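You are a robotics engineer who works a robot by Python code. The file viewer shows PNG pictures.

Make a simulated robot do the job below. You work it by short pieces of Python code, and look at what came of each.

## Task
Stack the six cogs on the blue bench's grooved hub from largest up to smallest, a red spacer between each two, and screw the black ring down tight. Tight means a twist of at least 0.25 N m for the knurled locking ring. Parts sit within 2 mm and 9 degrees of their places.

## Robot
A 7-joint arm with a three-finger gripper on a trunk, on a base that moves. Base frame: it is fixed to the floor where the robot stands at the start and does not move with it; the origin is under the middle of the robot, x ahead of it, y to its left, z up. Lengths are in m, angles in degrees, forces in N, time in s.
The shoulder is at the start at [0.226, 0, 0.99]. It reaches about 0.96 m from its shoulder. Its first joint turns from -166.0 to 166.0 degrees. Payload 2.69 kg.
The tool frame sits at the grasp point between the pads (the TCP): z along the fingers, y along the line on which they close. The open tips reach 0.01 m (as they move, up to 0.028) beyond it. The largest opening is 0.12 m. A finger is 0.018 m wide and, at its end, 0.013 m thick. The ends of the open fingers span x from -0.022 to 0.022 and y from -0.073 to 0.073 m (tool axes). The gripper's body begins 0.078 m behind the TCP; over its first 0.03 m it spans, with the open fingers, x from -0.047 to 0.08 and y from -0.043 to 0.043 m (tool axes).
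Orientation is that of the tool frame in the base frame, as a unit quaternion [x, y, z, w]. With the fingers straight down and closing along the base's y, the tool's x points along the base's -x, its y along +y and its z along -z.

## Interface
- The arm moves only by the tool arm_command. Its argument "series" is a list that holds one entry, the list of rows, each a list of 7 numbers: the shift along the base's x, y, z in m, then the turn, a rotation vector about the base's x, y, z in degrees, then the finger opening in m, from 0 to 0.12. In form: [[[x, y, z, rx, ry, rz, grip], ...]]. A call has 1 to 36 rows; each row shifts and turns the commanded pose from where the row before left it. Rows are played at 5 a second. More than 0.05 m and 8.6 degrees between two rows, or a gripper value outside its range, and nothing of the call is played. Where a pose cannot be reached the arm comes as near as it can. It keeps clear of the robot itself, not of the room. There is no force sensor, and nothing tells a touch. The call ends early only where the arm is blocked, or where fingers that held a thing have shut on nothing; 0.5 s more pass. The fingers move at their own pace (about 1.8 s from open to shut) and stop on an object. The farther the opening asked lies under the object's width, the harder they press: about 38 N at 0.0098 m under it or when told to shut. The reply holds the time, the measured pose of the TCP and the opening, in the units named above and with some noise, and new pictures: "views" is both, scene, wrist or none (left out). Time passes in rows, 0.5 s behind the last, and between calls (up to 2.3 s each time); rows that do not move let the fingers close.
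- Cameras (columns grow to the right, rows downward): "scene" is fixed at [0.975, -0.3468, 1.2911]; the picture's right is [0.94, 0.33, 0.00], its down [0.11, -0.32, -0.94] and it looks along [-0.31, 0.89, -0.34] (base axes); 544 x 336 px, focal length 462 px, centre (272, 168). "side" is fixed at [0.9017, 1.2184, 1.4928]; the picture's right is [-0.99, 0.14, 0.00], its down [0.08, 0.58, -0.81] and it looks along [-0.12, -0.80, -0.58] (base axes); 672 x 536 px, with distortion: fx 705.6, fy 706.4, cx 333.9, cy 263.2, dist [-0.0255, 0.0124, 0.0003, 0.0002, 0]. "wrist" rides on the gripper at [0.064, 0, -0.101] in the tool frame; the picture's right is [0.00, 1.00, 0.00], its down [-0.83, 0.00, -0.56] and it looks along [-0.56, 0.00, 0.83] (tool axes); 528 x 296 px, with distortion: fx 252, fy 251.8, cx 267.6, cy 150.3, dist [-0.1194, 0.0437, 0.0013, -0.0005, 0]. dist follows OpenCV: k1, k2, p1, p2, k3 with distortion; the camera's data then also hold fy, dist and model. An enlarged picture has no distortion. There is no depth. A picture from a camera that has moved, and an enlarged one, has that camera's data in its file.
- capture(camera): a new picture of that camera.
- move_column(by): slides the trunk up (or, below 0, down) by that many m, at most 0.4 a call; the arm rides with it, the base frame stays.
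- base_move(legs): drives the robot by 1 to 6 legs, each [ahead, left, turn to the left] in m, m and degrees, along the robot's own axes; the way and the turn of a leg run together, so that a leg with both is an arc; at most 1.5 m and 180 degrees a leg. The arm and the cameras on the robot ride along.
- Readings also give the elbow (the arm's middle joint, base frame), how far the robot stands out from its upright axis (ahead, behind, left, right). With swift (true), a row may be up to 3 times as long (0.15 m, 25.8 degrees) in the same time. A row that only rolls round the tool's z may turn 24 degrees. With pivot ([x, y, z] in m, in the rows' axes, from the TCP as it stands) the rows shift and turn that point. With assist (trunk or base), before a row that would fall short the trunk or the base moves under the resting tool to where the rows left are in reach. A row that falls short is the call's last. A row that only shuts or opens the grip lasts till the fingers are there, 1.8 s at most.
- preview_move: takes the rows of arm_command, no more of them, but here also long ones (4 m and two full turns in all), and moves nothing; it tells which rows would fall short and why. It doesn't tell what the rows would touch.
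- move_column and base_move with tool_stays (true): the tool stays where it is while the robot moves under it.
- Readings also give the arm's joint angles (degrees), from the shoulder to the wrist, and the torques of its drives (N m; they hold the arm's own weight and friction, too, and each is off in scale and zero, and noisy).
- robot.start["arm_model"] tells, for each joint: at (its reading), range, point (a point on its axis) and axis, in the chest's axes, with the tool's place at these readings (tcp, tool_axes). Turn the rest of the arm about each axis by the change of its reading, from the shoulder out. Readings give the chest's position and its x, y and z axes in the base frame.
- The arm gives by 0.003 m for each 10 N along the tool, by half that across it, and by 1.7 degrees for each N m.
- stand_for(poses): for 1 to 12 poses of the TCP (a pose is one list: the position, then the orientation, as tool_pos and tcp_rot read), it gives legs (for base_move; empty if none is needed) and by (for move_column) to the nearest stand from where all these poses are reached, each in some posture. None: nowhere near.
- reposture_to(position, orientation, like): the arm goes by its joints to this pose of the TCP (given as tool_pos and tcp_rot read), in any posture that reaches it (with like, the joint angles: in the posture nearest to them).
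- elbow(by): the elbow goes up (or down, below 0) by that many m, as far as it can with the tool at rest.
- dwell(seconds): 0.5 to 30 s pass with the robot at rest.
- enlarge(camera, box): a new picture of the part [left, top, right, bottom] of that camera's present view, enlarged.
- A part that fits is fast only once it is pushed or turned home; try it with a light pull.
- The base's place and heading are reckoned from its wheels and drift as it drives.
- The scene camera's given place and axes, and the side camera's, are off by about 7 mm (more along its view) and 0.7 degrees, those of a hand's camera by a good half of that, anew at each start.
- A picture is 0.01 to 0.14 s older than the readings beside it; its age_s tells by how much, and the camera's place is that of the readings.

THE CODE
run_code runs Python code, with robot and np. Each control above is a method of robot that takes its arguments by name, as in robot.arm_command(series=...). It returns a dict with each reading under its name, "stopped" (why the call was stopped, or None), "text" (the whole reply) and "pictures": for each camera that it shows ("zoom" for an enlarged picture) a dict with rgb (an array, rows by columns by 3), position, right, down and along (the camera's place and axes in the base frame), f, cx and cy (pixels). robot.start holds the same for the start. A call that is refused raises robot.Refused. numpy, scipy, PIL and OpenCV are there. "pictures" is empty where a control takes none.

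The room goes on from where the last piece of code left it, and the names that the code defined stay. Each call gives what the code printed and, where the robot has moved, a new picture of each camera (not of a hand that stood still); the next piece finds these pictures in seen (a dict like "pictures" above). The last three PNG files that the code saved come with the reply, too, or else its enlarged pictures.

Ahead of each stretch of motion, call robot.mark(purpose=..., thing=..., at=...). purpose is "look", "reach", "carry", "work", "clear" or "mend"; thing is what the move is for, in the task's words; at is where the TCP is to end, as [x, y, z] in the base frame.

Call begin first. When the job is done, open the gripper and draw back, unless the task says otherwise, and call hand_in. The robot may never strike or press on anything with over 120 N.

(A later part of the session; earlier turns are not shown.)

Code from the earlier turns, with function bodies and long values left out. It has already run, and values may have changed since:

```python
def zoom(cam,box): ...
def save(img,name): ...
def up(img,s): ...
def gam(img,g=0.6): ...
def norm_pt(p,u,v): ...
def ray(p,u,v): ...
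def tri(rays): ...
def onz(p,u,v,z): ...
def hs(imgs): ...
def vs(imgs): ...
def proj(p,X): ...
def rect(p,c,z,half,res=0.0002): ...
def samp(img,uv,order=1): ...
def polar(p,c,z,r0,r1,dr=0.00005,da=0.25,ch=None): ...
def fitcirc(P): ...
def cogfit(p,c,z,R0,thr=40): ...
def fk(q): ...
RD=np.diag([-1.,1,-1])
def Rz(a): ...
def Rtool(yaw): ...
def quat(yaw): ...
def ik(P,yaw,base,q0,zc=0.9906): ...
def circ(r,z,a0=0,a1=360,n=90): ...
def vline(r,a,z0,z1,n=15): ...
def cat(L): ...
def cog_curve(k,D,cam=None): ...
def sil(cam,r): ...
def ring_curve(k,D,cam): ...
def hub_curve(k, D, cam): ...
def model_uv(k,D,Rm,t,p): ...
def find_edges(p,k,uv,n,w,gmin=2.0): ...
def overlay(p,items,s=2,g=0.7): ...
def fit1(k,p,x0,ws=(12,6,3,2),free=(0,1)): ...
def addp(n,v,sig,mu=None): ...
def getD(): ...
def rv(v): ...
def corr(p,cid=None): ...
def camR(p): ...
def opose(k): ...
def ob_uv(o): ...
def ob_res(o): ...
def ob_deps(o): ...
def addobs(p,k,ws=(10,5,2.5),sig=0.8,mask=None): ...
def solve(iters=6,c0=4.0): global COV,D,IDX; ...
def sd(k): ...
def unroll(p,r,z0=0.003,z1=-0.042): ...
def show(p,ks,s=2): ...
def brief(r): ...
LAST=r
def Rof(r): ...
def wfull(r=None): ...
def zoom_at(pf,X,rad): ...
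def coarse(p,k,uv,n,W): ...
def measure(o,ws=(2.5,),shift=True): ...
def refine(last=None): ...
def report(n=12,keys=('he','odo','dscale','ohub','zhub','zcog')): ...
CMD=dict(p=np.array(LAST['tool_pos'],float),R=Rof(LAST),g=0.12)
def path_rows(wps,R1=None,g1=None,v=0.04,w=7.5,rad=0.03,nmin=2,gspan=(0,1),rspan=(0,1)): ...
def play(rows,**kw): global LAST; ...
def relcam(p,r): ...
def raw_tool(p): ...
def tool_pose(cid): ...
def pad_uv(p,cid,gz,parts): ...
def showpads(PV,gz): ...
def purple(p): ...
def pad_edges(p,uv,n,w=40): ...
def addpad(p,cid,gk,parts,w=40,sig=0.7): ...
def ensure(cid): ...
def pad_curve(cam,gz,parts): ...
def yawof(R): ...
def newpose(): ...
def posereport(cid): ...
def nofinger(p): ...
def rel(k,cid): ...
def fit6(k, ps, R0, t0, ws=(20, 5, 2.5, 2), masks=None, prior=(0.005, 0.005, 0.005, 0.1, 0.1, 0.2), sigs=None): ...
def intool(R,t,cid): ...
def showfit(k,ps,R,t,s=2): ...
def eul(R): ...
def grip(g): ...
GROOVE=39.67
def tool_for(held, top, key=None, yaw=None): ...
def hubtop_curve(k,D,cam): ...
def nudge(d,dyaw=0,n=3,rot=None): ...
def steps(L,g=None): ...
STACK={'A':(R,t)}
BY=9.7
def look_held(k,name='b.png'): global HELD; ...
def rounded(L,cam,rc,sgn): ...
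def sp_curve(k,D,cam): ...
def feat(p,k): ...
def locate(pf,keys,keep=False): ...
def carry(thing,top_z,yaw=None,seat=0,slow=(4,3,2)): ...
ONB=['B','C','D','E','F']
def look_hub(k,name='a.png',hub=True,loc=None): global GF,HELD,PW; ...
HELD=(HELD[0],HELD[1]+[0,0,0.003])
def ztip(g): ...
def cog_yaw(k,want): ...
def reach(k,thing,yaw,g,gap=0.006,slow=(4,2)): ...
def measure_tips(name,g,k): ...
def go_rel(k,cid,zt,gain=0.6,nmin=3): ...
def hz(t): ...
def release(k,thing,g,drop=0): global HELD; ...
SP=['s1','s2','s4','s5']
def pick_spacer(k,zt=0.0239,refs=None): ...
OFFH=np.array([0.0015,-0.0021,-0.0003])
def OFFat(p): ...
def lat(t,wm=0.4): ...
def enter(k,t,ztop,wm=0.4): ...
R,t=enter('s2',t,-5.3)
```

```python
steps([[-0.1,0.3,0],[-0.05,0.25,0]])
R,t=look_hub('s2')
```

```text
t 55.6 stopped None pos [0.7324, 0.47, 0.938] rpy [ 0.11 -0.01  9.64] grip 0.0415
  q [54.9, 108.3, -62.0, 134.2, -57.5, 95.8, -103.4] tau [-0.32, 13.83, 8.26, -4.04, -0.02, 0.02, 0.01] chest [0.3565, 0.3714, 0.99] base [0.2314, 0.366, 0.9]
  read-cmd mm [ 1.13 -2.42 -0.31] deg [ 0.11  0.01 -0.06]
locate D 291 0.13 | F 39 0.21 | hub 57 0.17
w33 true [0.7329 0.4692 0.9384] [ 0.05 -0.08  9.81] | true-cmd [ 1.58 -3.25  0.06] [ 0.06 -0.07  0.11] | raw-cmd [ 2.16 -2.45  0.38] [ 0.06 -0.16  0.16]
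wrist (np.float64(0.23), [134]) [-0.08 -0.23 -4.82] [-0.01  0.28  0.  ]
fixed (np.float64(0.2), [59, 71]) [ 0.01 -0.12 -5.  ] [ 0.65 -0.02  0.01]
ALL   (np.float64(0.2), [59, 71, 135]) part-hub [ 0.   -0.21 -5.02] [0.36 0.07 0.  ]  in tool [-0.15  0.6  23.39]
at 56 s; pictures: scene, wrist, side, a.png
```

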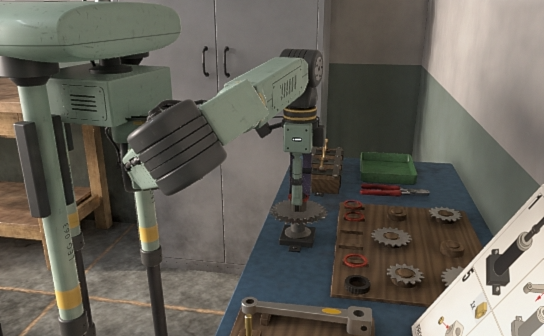

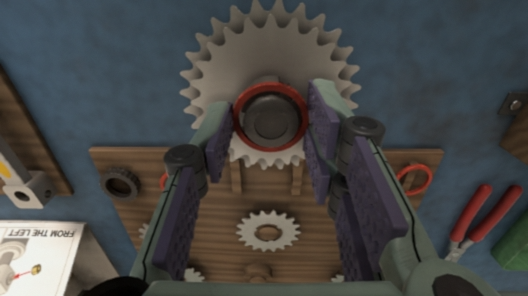

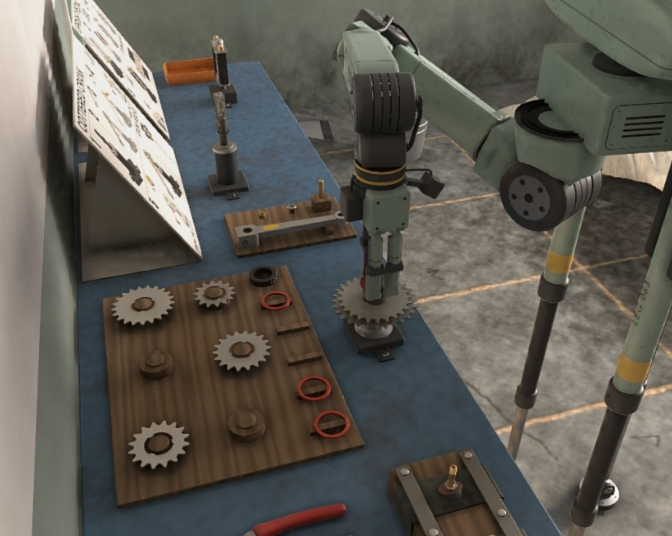

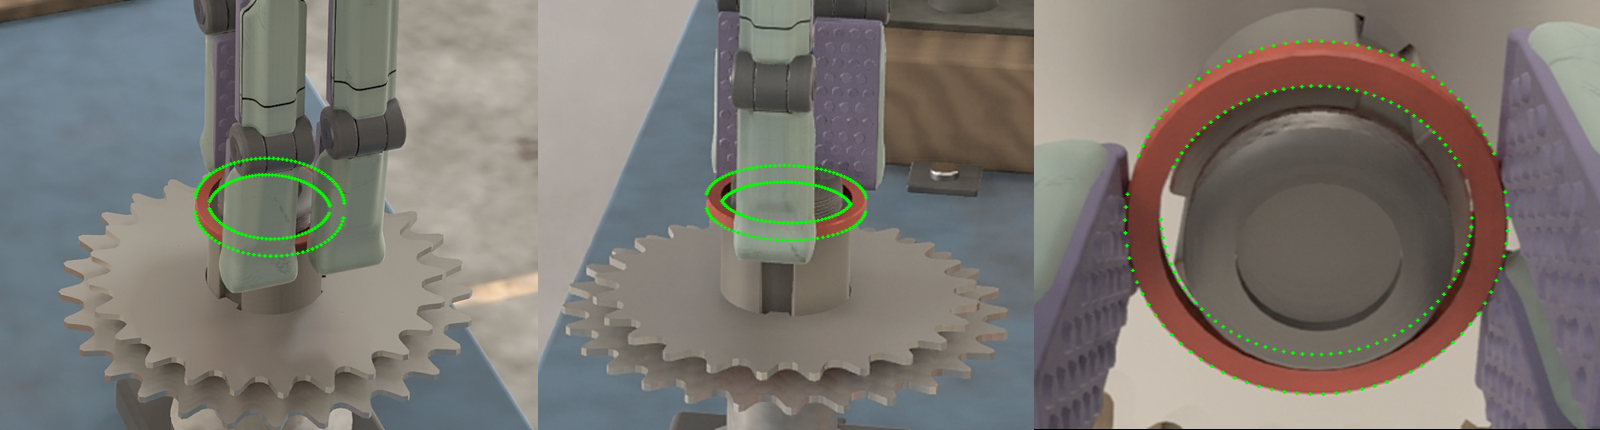

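```python
def seat_spacer(k,t,below):
    under=(0.028-HELD[1][2])*1000;goal=below+max(under,3.5)+0.1
    e=(t-opose('hub')[1])*1000
    nudge([-0.5*e[0],-0.5*e[1],goal-hz(t)],n=max(2,int(abs(goal-hz(t))/4)+1));R,t=look_hub(k)
    assert hz(t)<goal+1.6
    R,t=release(k,'red spacer',0.052,drop=(hz(t)-below-3.5)/1000)
    assert abs(hz(t)-below-3.5)<0.4 and abs(eul(R)[:2]).max()<1.5
seat_spacer('s2',t,-31.95)
reach('C','21-tooth cog',cog_yaw('C',-39),0.099)
pf=newpose();locate(pf,['C','F'],keep=True);print(rel('C',pf['cid']))
```

```text
t 57.0 stopped None pos [0.7329, 0.4709, 0.9165] rpy [ 0.1  -0.12  9.64] grip 0.0415
  q [54.8, 106.9, -64.8, 136.1, -60.4, 94.1, -102.8] tau [0.57, 12.26, 6.9, -2.66, -0.02, -0.1, 0.1] chest [0.3562, 0.3713, 0.9902] base [0.2314, 0.366, 0.9]
  read-cmd mm [ 1.63 -1.62  0.41] deg [ 0.12 -0.1  -0.06]
locate D 291 0.17 | F 37 0.22 | hub 55 0.14
w34 true [0.7329 0.4697 0.9174] [ 0.03 -0.07  9.83] | true-cmd [ 1.59 -2.85  1.33] [ 0.04 -0.06  0.13] | raw-cmd [ 0.44 -1.74  1.6 ] [-0.09 -0.1   0.23]
wrist (np.float64(0.09), [88]) [ -0.05   0.27 -25.91] [0.24 0.16 0.03]
fixed (np.float64(0.23), [45, 63]) [  0.02   0.15 -25.98] [0.09 0.28 0.03]
ALL   (np.float64(0.17), [43, 62, 89]) part-hub [ -0.01   0.26 -26.01] [0.24 0.21 0.03]  in tool [-0.13  0.59 23.44]
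t 57.8 stopped None pos [0.7322, 0.4704, 0.9174] rpy [ 0.22 -0.13  9.64] grip 0.0523
  q [54.9, 106.8, -64.8, 136.2, -60.4, 94.1, -102.8] tau [0.27, 12.47, 7.21, -3.1, -0.08, -0.05, 0.04] chest [0.3563, 0.3713, 0.9901] base [0.2313, 0.366, 0.9]
  read-cmd mm [ 0.93 -2.12  1.31] deg [ 0.24 -0.09 -0.06]
locate D 291 0.16 | F 11 1.13 | hub 55 0.17
w35 true [0.7327 0.4697 0.9167] [ 0.11 -0.15  9.85] | true-cmd [ 1.42 -2.83  0.57] [ 0.13 -0.12  0.15] | raw-cmd [ 1.15 -2.38  0.47] [ 0.24 -0.1   0.22]
wrist (np.float64(0.16), [102]) [ -0.14   0.06 -28.55] [-0.04 -0.16  0.05]
fixed (np.float64(0.17), [46, 71]) [ -0.09  -0.03 -28.5 ] [-0.05 -0.06  0.05]
ALL   (np.float64(0.18), [46, 72, 102]) part-hub [ -0.14   0.05 -28.53] [ 0.09 -0.11  0.05]  in tool [-0.09  0.32 25.19]
t 61.8 stopped None pos [1.0613, 0.3826, 0.868] rpy [  0.22   0.08 -39.26] grip 0.0988
  q [37.8, 102.6, -89.1, 74.7, -77.9, 94.0, -102.6] tau [-0.3, 24.57, 10.82, -1.54, 0.03, 0.1, 0.06] chest [0.3564, 0.3714, 0.9897] base [0.2314, 0.366, 0.9]
  read-cmd mm [ 0.28 -2.81 -0.11] deg [ 0.22 -0.08  0.09]
elbow [0.759, 0.1866, 1.0647]
locate C 327 0.18
w36 true [1.0622 0.3822 0.8662] [  0.15   0.06 -39.12] | true-cmd [ 1.19 -3.26 -1.96] [ 0.16 -0.05  0.23] | raw-cmd [-0.04 -4.04 -2.04] [ 0.2  -0.13  0.24]
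[ 1.2518  0.4524 23.5096]
at 62 s; pictures: scene, wrist, side, a.png, b.png
```

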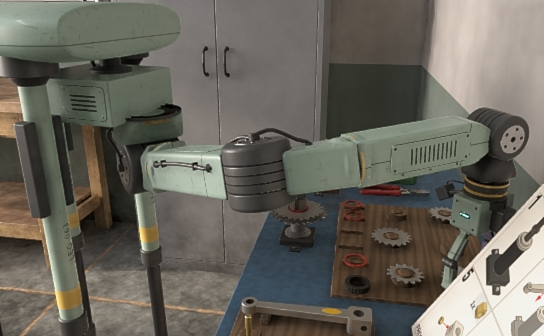

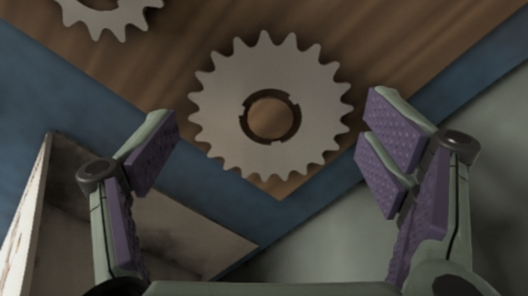

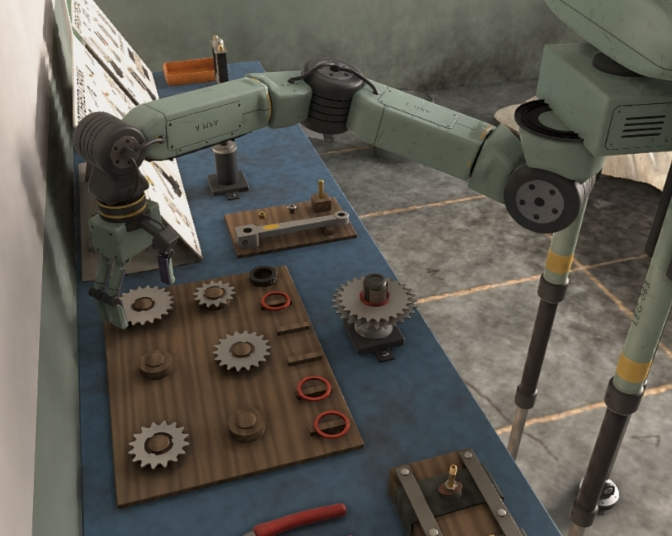

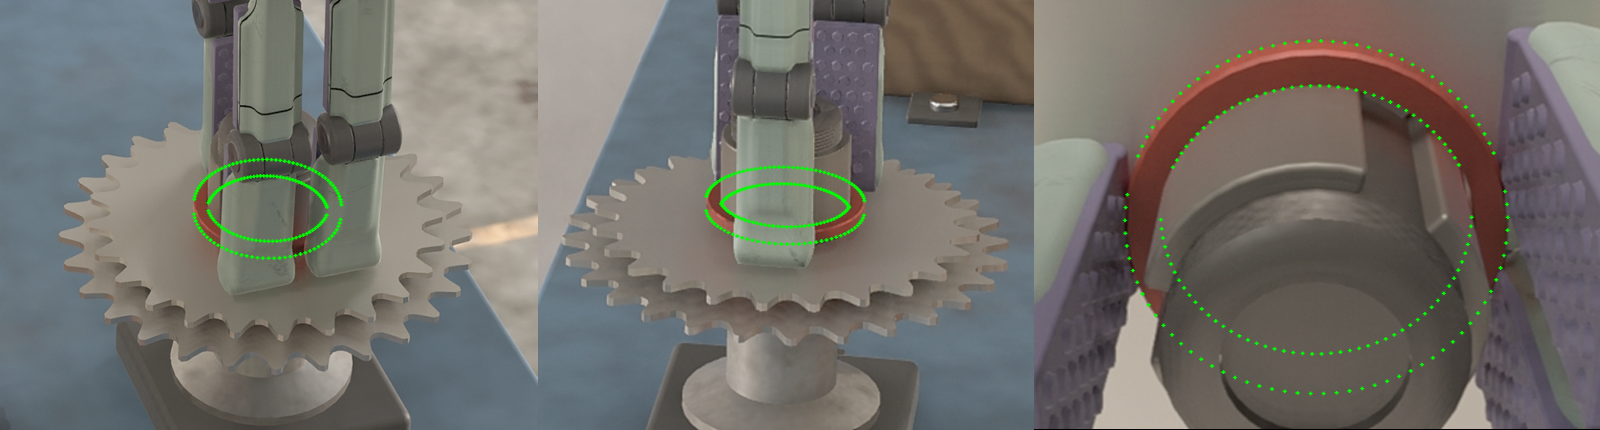

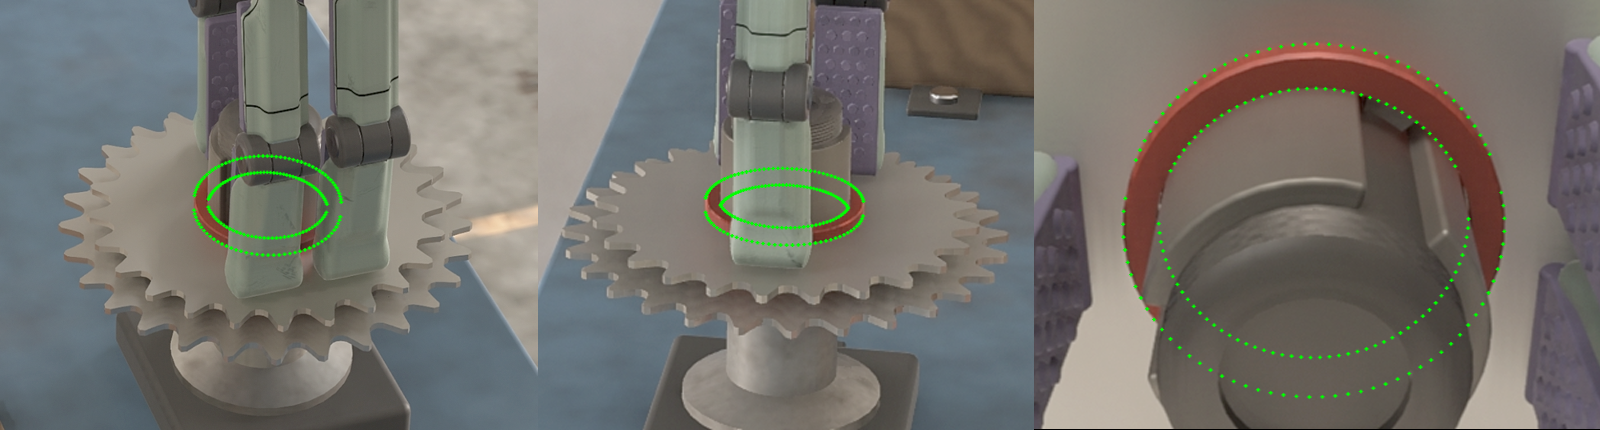

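```python
go_rel('C',pf['cid'],ztip(0.0887)-0.0037,gain=0.7)
grip(0.076);ONB.remove('C')
look_held('C');print('tip under top',(ztip(LAST['gripper_width'])-HELD[1][2])*1000)
```

```text
d [-0.7341  0.4833 -5.6818]
t 62.8 stopped None pos [1.061, 0.3839, 0.8618] rpy [  0.22   0.08 -39.26] grip 0.0988
  q [37.9, 102.2, -89.3, 75.2, -78.2, 93.6, -102.3] tau [0.43, 23.85, 11.11, -1.62, -0.05, 0.03, 0.03] chest [0.3565, 0.3714, 0.9897] base [0.2313, 0.366, 0.9]
  read-cmd mm [ 0.71 -2.   -0.63] deg [ 0.22 -0.08  0.09]
t 63.7 stopped None pos [1.0608, 0.384, 0.8627] rpy [  0.22   0.08 -39.26] grip 0.0869
  q [37.8, 102.3, -89.3, 75.1, -78.2, 93.7, -102.3] tau [0.46, 23.8, 10.26, -1.56, 0.05, 0.21, 0.04] chest [0.3564, 0.3714, 0.9898] base [0.2314, 0.366, 0.9]
  read-cmd mm [ 0.51 -1.9   0.27] deg [ 0.22 -0.08  0.09]
(np.float64(0.13), [315], array([0.04, 0.03, 0.09, 0.12, 0.12, 0.04])) in tool [-0.35 -0.08 19.32] [  0.03  -0.11 132.87] moved [-0.58  0.34  1.12]
tip under top 3.097121654483569
at 64 s; pictures: scene, wrist, side, b.png
```

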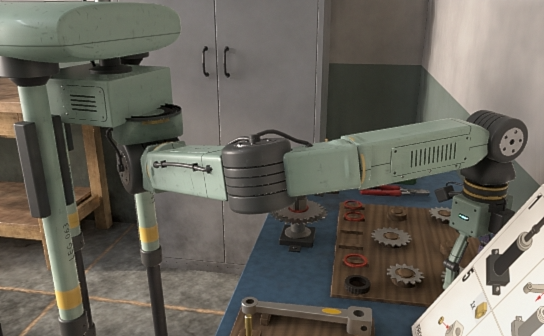

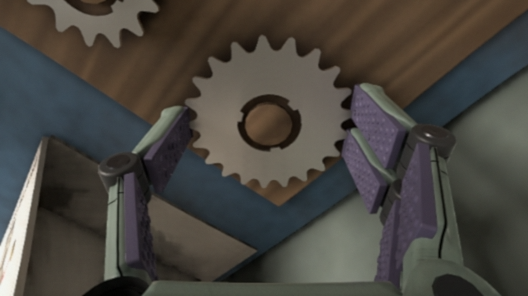

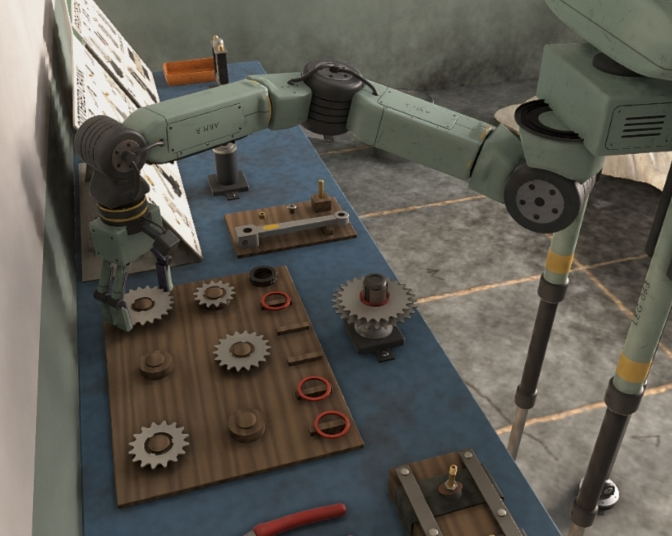

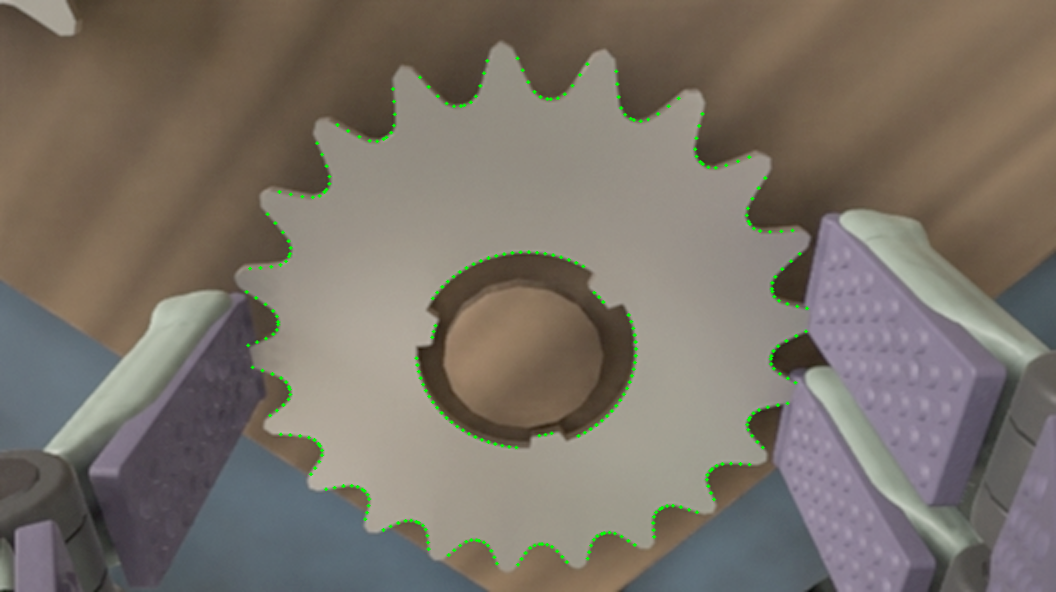

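```python
OFFH=np.array([0.0015,-0.0026,-0.0002])
def place_yaw(want):
    y=GROOVE-eul(RD@HELD[0])[2]-0.15;return want+((y-want+60)%120-60)
print(place_yaw(5))
carry('21-tooth cog',0.003,yaw=place_yaw(5),seat=-0.0265)
R,t=look_hub('C',loc=['D','E','F'])
```

```text
26.64999999999999
t 68.2 stopped None pos [0.7308, 0.4708, 0.9425] rpy [ 0.03  0.11 26.49] grip 0.0869
  q [54.0, 107.0, -61.2, 133.9, -57.6, 97.5, -119.4] tau [0.83, 13.05, 8.77, -4.47, 0.03, -0.03, 0.04] chest [0.3563, 0.3705, 0.9913] base [0.2313, 0.366, 0.9]
  read-cmd mm [-0.27 -1.74 -0.01] deg [-0.03  0.11 -0.16]
elbow [0.6861, 0.1181, 1.1117]
locate D 291 0.12 | F 115 0.19 | hub 50 0.14
w38 true [0.7321 0.4694 0.9411] [-0.13  0.18 26.77] | true-cmd [ 1.07 -3.15 -1.41] [-0.19  0.1   0.12] | raw-cmd [ 1.17 -2.54 -0.66] [-0.12  0.09  0.2 ]
wrist (np.float64(0.2), [302]) [-0.46 -0.56  1.68] [ -0.13  -0.2  159.66]
fixed (np.float64(0.16), [208, 205]) [-0.25 -0.35  1.17] [ -0.22  -0.07 159.61]
ALL   (np.float64(0.22), [204, 203, 299]) part-hub [-0.2  -0.38  1.18] [ -0.2   -0.08 159.64] key err -0.03 in tool [-0.69  0.02 19.92]
at 68 s; pictures: scene, wrist, side, a.png
```

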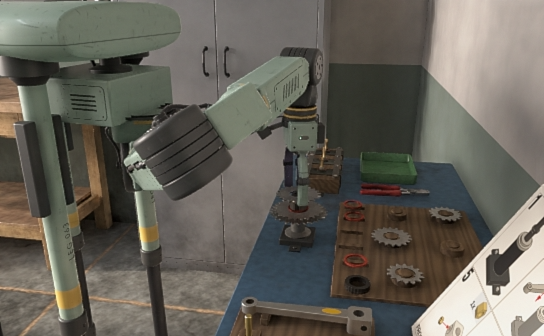

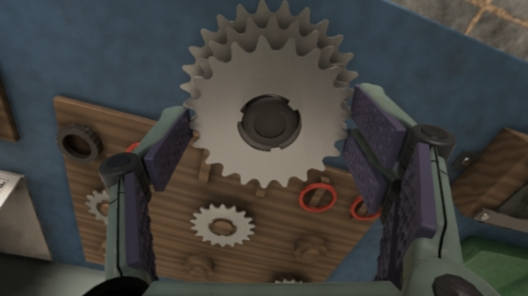

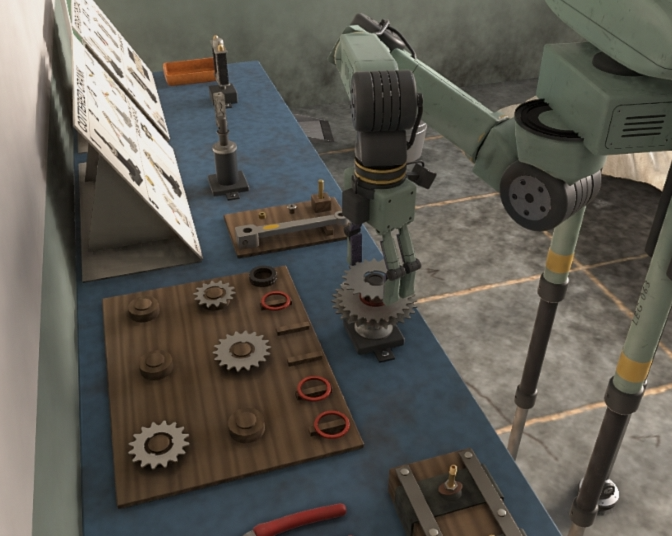

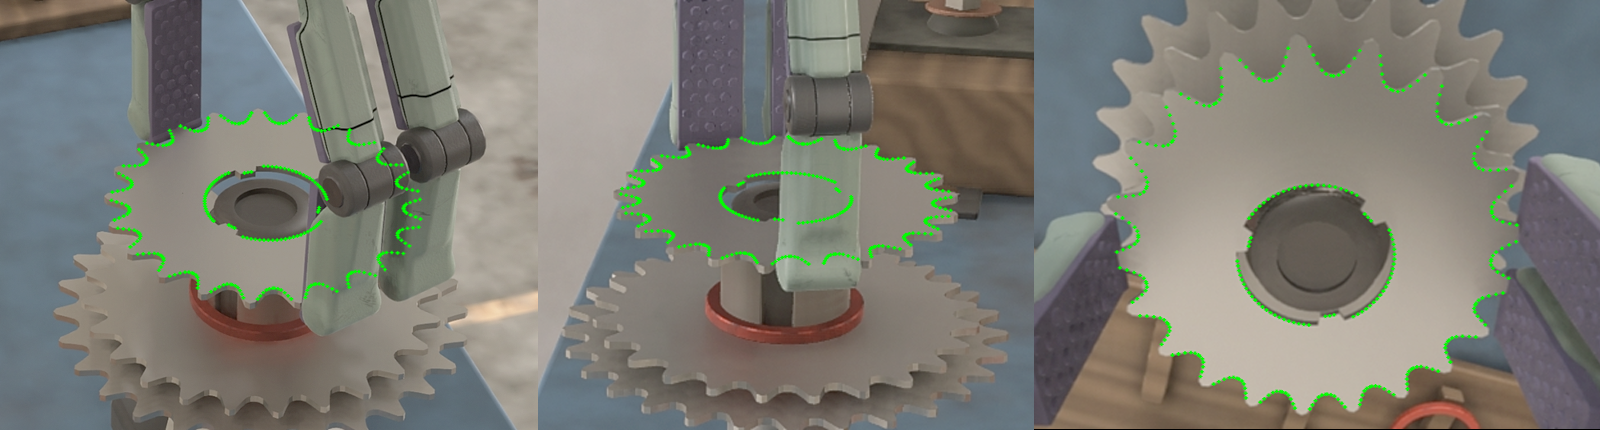

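```python
LOC=['D','E','F']
_lh=look_hub
def look_hub(k,name='a.png',hub=True,loc=None): return _lh(k,name,hub,loc or LOC)
R,t=enter('C',t,-7.3,wm=0.7)
def seat_cog(k,t,seat):
    e=(t-opose('hub')[1])*1000
    nudge([-0.5*(e[0]-0.1),-0.5*e[1],seat-0.7-hz(t)],n=max(2,int(abs(seat-hz(t))/4)+2));return look_hub(k)
if hz(t)<-6.4: R,t=seat_cog('C',t,-26.5)
```

```text
e [-0.2  -0.38  1.18] steady [0.23 0.17 2.39]
t 69.5 stopped None pos [0.7316, 0.4712, 0.9338] rpy [ 0.03  0.11 26.49] grip 0.0869
  q [53.9, 106.5, -62.3, 134.6, -58.6, 96.9, -119.2] tau [0.43, 13.11, 8.97, -3.9, -0.1, 0.04, 0.11] chest [0.3565, 0.3705, 0.9913] base [0.2313, 0.366, 0.9]
  read-cmd mm [ 0.45 -1.55  0.13] deg [-0.03  0.11 -0.16]
locate D 291 0.15 | F 128 0.18 | hub 51 0.20
w39 true [0.7321 0.4697 0.9344] [-0.08  0.17 26.74] | true-cmd [ 0.91 -3.1   0.76] [-0.15  0.11  0.09] | raw-cmd [ 1.31 -3.89  1.07] [-0.08  0.02  0.  ]
wrist (np.float64(0.15), [303]) [-0.4  -0.2  -5.21] [ -0.04  -0.27 159.61]
fixed (np.float64(0.17), [190, 210]) [-0.34 -0.29 -5.65] [ -0.17  -0.04 159.57]
ALL   (np.float64(0.34), [190, 212, 302]) part-hub [-0.28 -0.16 -5.58] [ -0.12  -0.14 159.58] key err -0.09 in tool [-0.67 -0.05 20.01]
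at 70 s; pictures: scene, wrist, side, a.png
```

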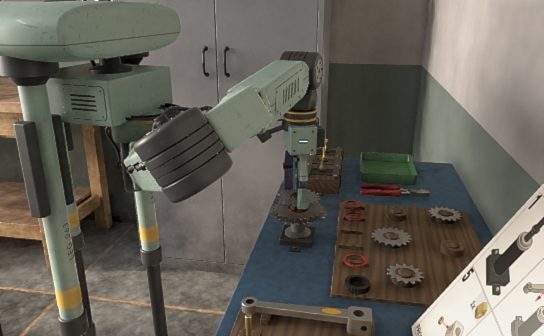

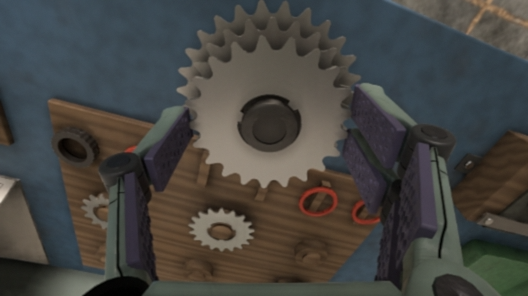

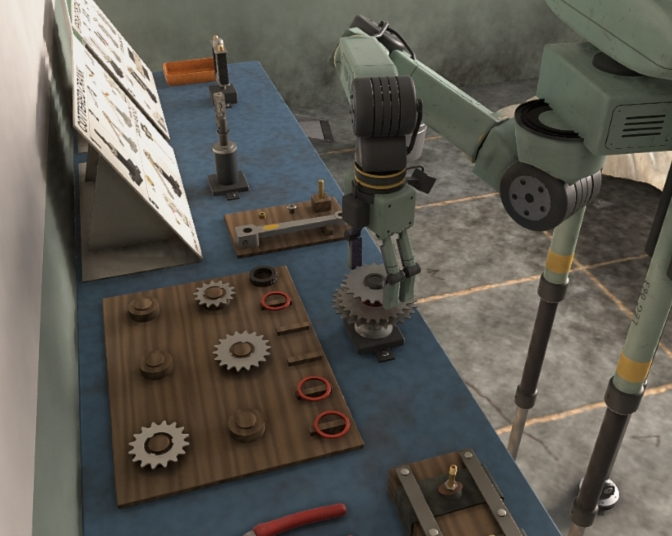

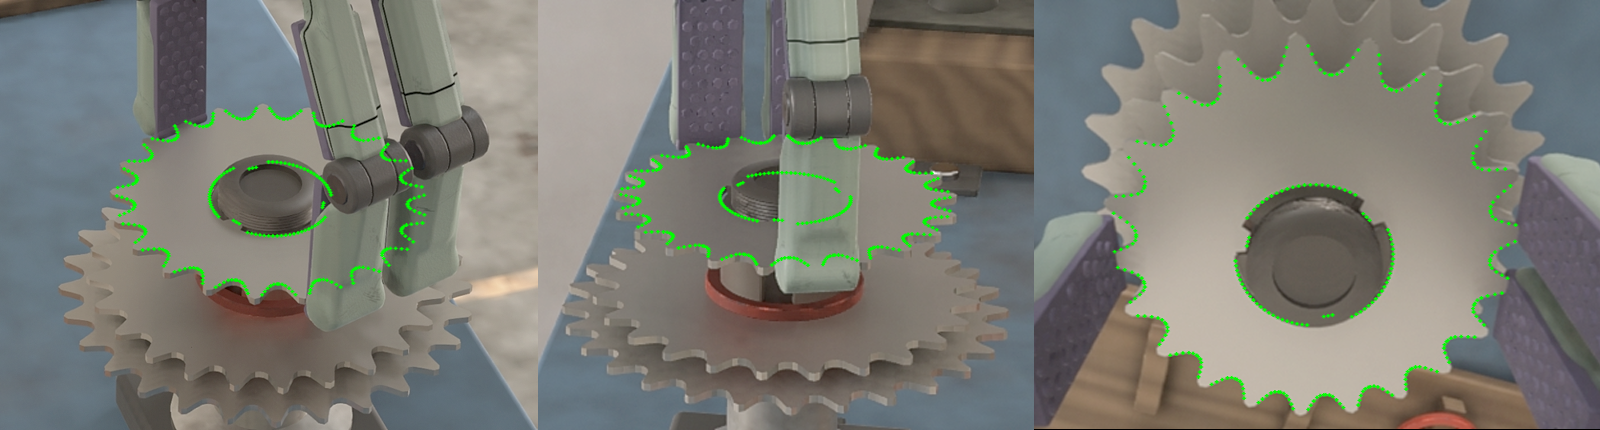

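```python
steps([[0.35,0.15,-0.3],[0,0,-0.8],[0,0,-0.9]])
R,t=look_hub('C')
if hz(t)<-6.4: R,t=seat_cog('C',t,-26.5)
```

```text
t 70.3 stopped None pos [0.7321, 0.4713, 0.9318] rpy [ 0.03  0.11 26.49] grip 0.0869
  q [53.9, 106.4, -62.6, 134.7, -59.0, 96.8, -119.2] tau [0.03, 12.91, 8.79, -3.74, -0.13, 0.03, 0.07] chest [0.3564, 0.3705, 0.9913] base [0.2313, 0.366, 0.9]
  read-cmd mm [ 0.6  -1.6   0.13] deg [-0.03  0.11 -0.16]
locate D 291 0.12 | F 135 0.19 | hub 49 0.21
w40 true [0.7327 0.4699 0.9317] [-0.1   0.16 26.73] | true-cmd [ 1.19 -3.05  0.06] [-0.16  0.09  0.08] | raw-cmd [ 0.27 -2.67  0.28] [-0.2   0.05  0.08]
wrist (np.float64(0.24), [285]) [ 0.06 -0.1  -7.81] [ -0.01  -0.51 159.62]
fixed (np.float64(0.2), [189, 214]) [ 0.32  0.01 -8.12] [ -0.15  -0.07 159.55]
ALL   (np.float64(0.25), [189, 214, 274]) part-hub [ 0.33  0.02 -8.1 ] [ -0.14  -0.11 159.58] key err -0.09 in tool [-0.64 -0.05 19.83]
t 71.8 stopped None pos [0.7313, 0.4699, 0.9148] rpy [ 0.14  0.09 26.49] grip 0.0869
  q [54.1, 105.0, -65.0, 136.4, -61.4, 95.4, -118.8] tau [1.27, 12.69, 7.42, -3.47, -0.4, 0.53, 0.04] chest [0.3562, 0.3706, 0.9914] base [0.2313, 0.366, 0.9]
  read-cmd mm [-0.08 -2.99  2.23] deg [ 0.09  0.14 -0.16]
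locate D 291 0.11 | F 167 0.20 | hub 52 0.19
w41 true [0.7325 0.4695 0.9133] [-0.02  0.14 26.76] | true-cmd [ 1.15 -3.34  0.69] [-0.08  0.11  0.11] | raw-cmd [ 0.15 -3.03  0.59] [0.08 0.09 0.02]
wrist (np.float64(0.24), [273]) [ -0.11  -0.36 -26.26] [  0.02  -0.19 159.66]
fixed (np.float64(0.25), [171, 206]) [  0.15  -0.22 -26.52] [  0.    -0.04 159.58]
ALL   (np.float64(0.23), [170, 208, 271]) part-hub [  0.13  -0.24 -26.51] [ -0.02  -0.05 159.6 ] key err -0.07 in tool [-0.61 -0.02 19.77]
at 72 s; pictures: scene, wrist, side, a.png
```

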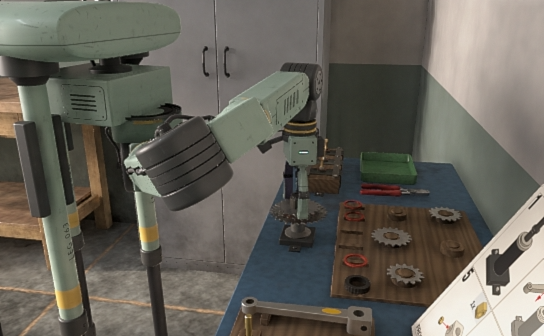

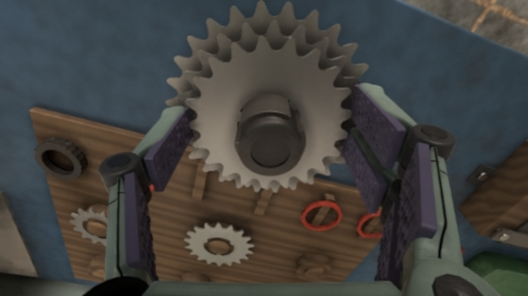

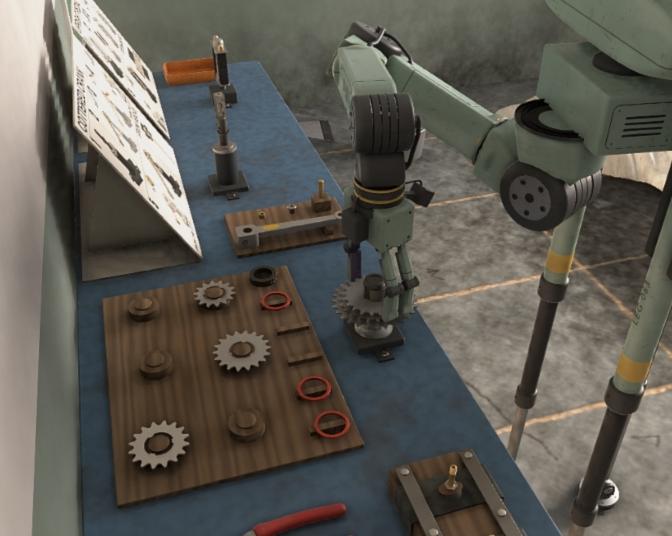

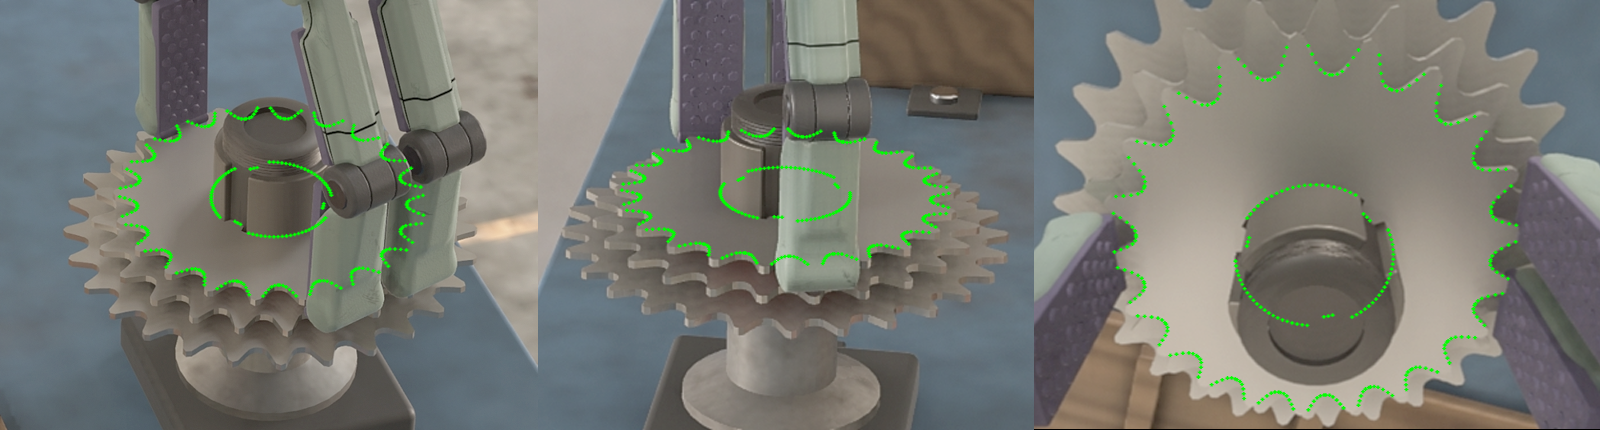

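```python
R,t=release('C','21-tooth cog',0.098)
assert abs(hz(t)+26.5)<0.4
def OFFat(p): return np.array([0.0014,-0.0028,-0.0006])+(p[0]-0.733)/0.3*np.array([-0.0005,0.0,0.0])
OFFH=np.array([0.0013,-0.0030,-0.0001])
pick_spacer('s4',zt=0.0246,refs=['s5','D','E'])
assert LAST['gripper_width']>0.04 and 0.022<HELD[1][2]<0.0257
carry('red spacer',0.0,yaw=BY,seat=-0.021)
R,t=look_hub('s4')
```

```text
t 72.6 stopped None pos [0.7313, 0.4704, 0.9124] rpy [ 0.05  0.22 26.49] grip 0.098
  q [54.1, 105.0, -65.1, 136.5, -61.5, 95.3, -118.8] tau [0.05, 13.98, 8.7, -4.03, 0.0, 0.08, 0.02] chest [0.3565, 0.3704, 0.9913] base [0.2314, 0.366, 0.9]
  read-cmd mm [-0.08 -2.49 -0.17] deg [-0.05  0.22 -0.16]
locate D 291 0.10 | F 109 0.22 | hub 50 0.12
w42 true [0.7325 0.4693 0.9122] [ 0.1   0.09 26.74] | true-cmd [ 1.16 -3.59 -0.35] [0.04 0.13 0.09] | raw-cmd [-0.09 -3.43 -0.12] [0.02 0.16 0.03]
wrist (np.float64(0.29), [282]) [ -0.12  -0.39 -26.24] [  0.21  -0.22 159.7 ]
fixed (np.float64(0.24), [168, 219]) [  0.16  -0.18 -26.52] [  0.05  -0.05 159.57]
ALL   (np.float64(0.21), [166, 223, 273]) part-hub [  0.14  -0.24 -26.51] [  0.03  -0.04 159.62] key err -0.05 in tool [-0.71  0.17 18.73]
t 75.1 stopped None pos [0.8289, 0.58, 0.873] rpy [ 0.11 -0.01  9.52] grip 0.0491
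  q [31.9, 106.4, -81.8, 115.7, -71.7, 89.8, -103.9] tau [0.98, 16.6, 11.06, -2.53, -0.12, -0.02, 0.03] chest [0.3573, 0.3711, 0.9896] base [0.2313, 0.366, 0.9]
  read-cmd mm [-0.73 -3.52  0.51] deg [ 0.11  0.01 -0.18]
elbow [0.7668, 0.2215, 1.097]
locate s4 176 0.16 | s5 102 0.25 | D 176 0.07
w43 true [0.83   0.58   0.8715] [ 0.23 -0.1   9.71] | true-cmd [ 0.38 -3.56 -1.  ] [ 0.24 -0.06  0.01] | raw-cmd [-0.19 -3.4  -0.9 ] [ 0.27 -0.03  0.06]
rel [-0.9169  0.4725 33.3557]
d [ 0.5569 -0.0413 -8.9144]
t 76.0 stopped None pos [0.8295, 0.5795, 0.8637] rpy [ 0.11 -0.01  9.52] grip 0.0491
  q [31.8, 105.8, -82.7, 116.0, -72.6, 89.2, -103.9] tau [0.61, 16.91, 10.69, -1.99, -0.08, -0.05, 0.07] chest [0.3572, 0.3711, 0.9896] base [0.2313, 0.366, 0.9]
  read-cmd mm [-0.68 -3.98  0.12] deg [ 0.11  0.01 -0.18]
t 76.8 stopped None pos [0.8307, 0.5804, 0.864] rpy [ 0.11 -0.01  9.52] grip 0.0417
  q [31.7, 105.8, -82.8, 115.8, -72.6, 89.2, -104.0] tau [0.11, 16.92, 10.91, -2.54, -0.02, 0.06, 0.06] chest [0.3572, 0.3711, 0.9896] base [0.2313, 0.366, 0.9]
  read-cmd mm [ 0.52 -3.08  0.42] deg [ 0.11  0.01 -0.18]
locate s5 138 0.24 | D 183 0.08
w44 true [0.8318 0.5804 0.863 ] [ 0.24 -0.05  9.75] | true-cmd [ 1.59 -3.04 -0.55] [ 0.25 -0.01  0.05] | raw-cmd [ 1.59 -2.63  0.54] [0.22 0.11 0.07]
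(np.float64(0.16), [165], array([0.07, 0.03, 0.18, 0.19, 0.23, 0.01])) in tool [ 0.99  0.51 24.87] [-0.39  0.1  -9.75] moved [-0.14  0.16  0.02]
tip under top 3.1121162219731913
t 79.7 stopped None pos [0.7333, 0.4698, 0.9449] rpy [ 0.11 -0.01  9.52] grip 0.0417
  q [53.7, 106.3, -60.8, 133.3, -57.9, 98.3, -102.6] tau [0.9, 13.06, 8.67, -3.8, -0.11, -0.06, 0.04] chest [0.3569, 0.3702, 0.9922] base [0.2313, 0.366, 0.9]
  read-cmd mm [ 0.62 -2.88 -0.06] deg [ 0.11  0.01 -0.18]
elbow [0.6856, 0.1174, 1.1104]
locate D 291 0.18 | E 57 0.16 | F 37 0.26 | hub 56 0.16
w45 true [0.7348 0.4693 0.9451] [0.22 0.03 9.73] | true-cmd [ 2.16 -3.35  0.16] [0.21 0.06 0.03] | raw-cmd [ 1.3  -3.2   0.14] [ 0.23 -0.05 -0.  ]
wrist (np.float64(0.31), [167]) [ 0.9  -0.25  0.13] [ 0.04 -0.21 -0.01]
fixed (np.float64(0.16), [55, 87]) [ 0.96 -0.34  0.26] [ 0.2   0.05 -0.01]
ALL   (np.float64(0.28), [54, 87, 167]) part-hub [ 0.89 -0.26  0.21] [ 0.18 -0.07 -0.01]  in tool [ 0.93  0.5  24.91]
at 80 s; pictures: scene, wrist, side, b.png, c.png, a.png
```

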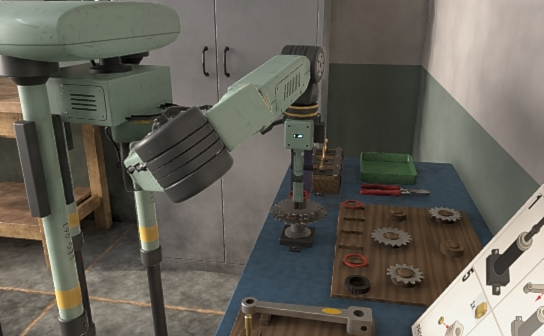

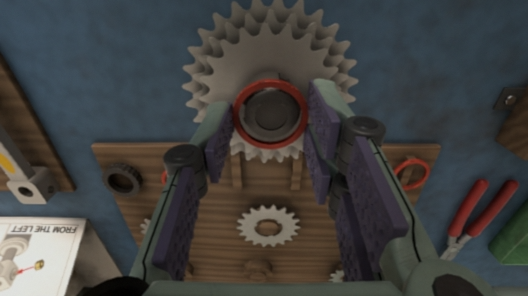

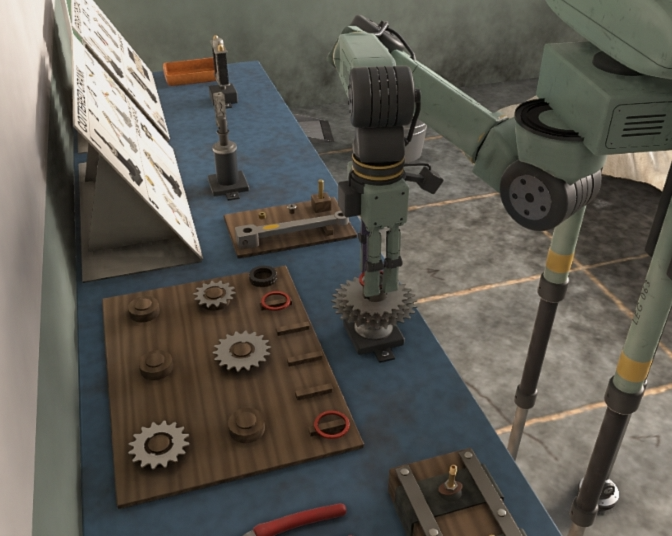

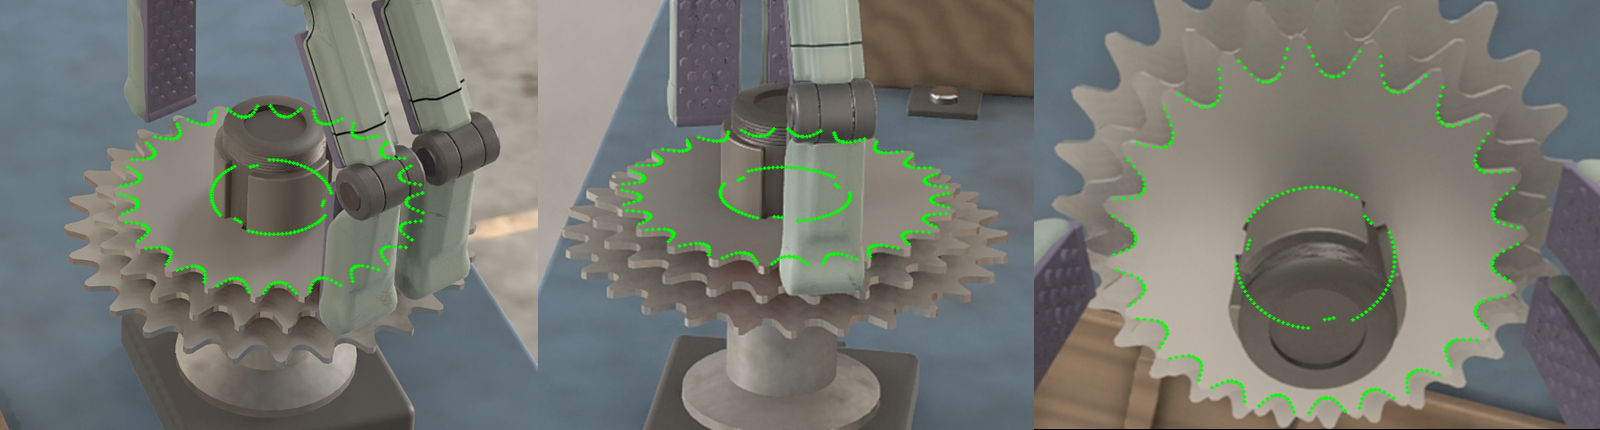

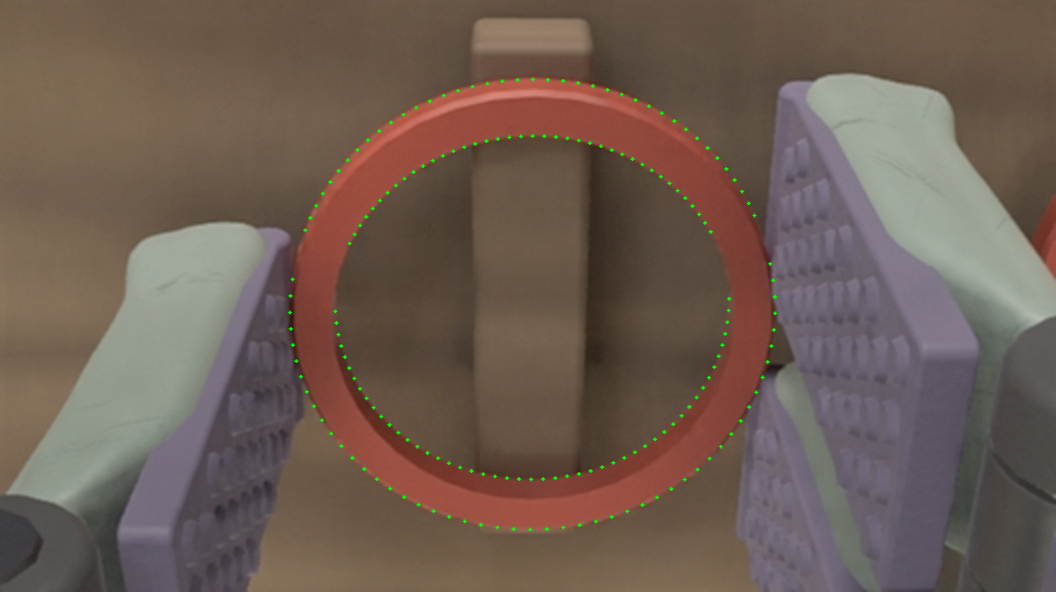

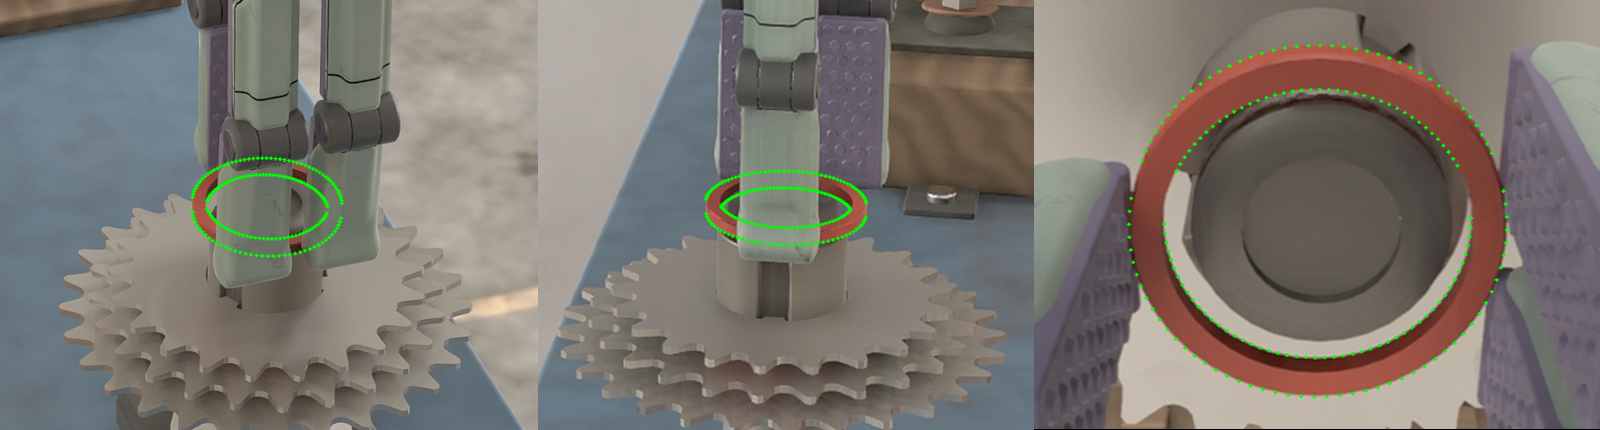

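```python
R,t=enter('s4',t,-5.8,wm=0.8)
```

```text
e [ 0.89 -0.26  0.21] steady [ 0.03  0.09 -0.05]
t 81.1 stopped None pos [0.7325, 0.4698, 0.9393] rpy [ 0.11 -0.01  9.52] grip 0.0417
  q [53.7, 106.0, -61.4, 134.1, -58.5, 97.8, -102.2] tau [0.02, 12.77, 8.37, -3.56, -0.06, -0.07, 0.01] chest [0.3569, 0.3702, 0.9922] base [0.2314, 0.366, 0.9]
  read-cmd mm [ 0.54 -3.07  0.3 ] deg [ 0.11  0.01 -0.18]
locate D 291 0.12 | E 36 0.07 | F 32 0.16 | hub 56 0.18
w46 true [0.7335 0.4697 0.9394] [ 0.21 -0.    9.77] | true-cmd [ 1.5  -3.16  0.39] [0.2  0.03 0.07] | raw-cmd [ 0.13 -1.84 -0.35] [0.31 0.1  0.09]
wrist (np.float64(0.17), [135]) [-0.54  0.15 -5.46] [-0.23  0.08  0.02]
fixed (np.float64(0.13), [48, 71]) [-0.38  0.21 -5.71] [ 0.19 -0.51  0.02]
ALL   (np.float64(0.19), [46, 73, 136]) part-hub [-0.43  0.17 -5.73] [-0.07 -0.3   0.02]  in tool [ 0.87  0.53 25.13]
at 81 s; pictures: scene, wrist, side, a.png
```

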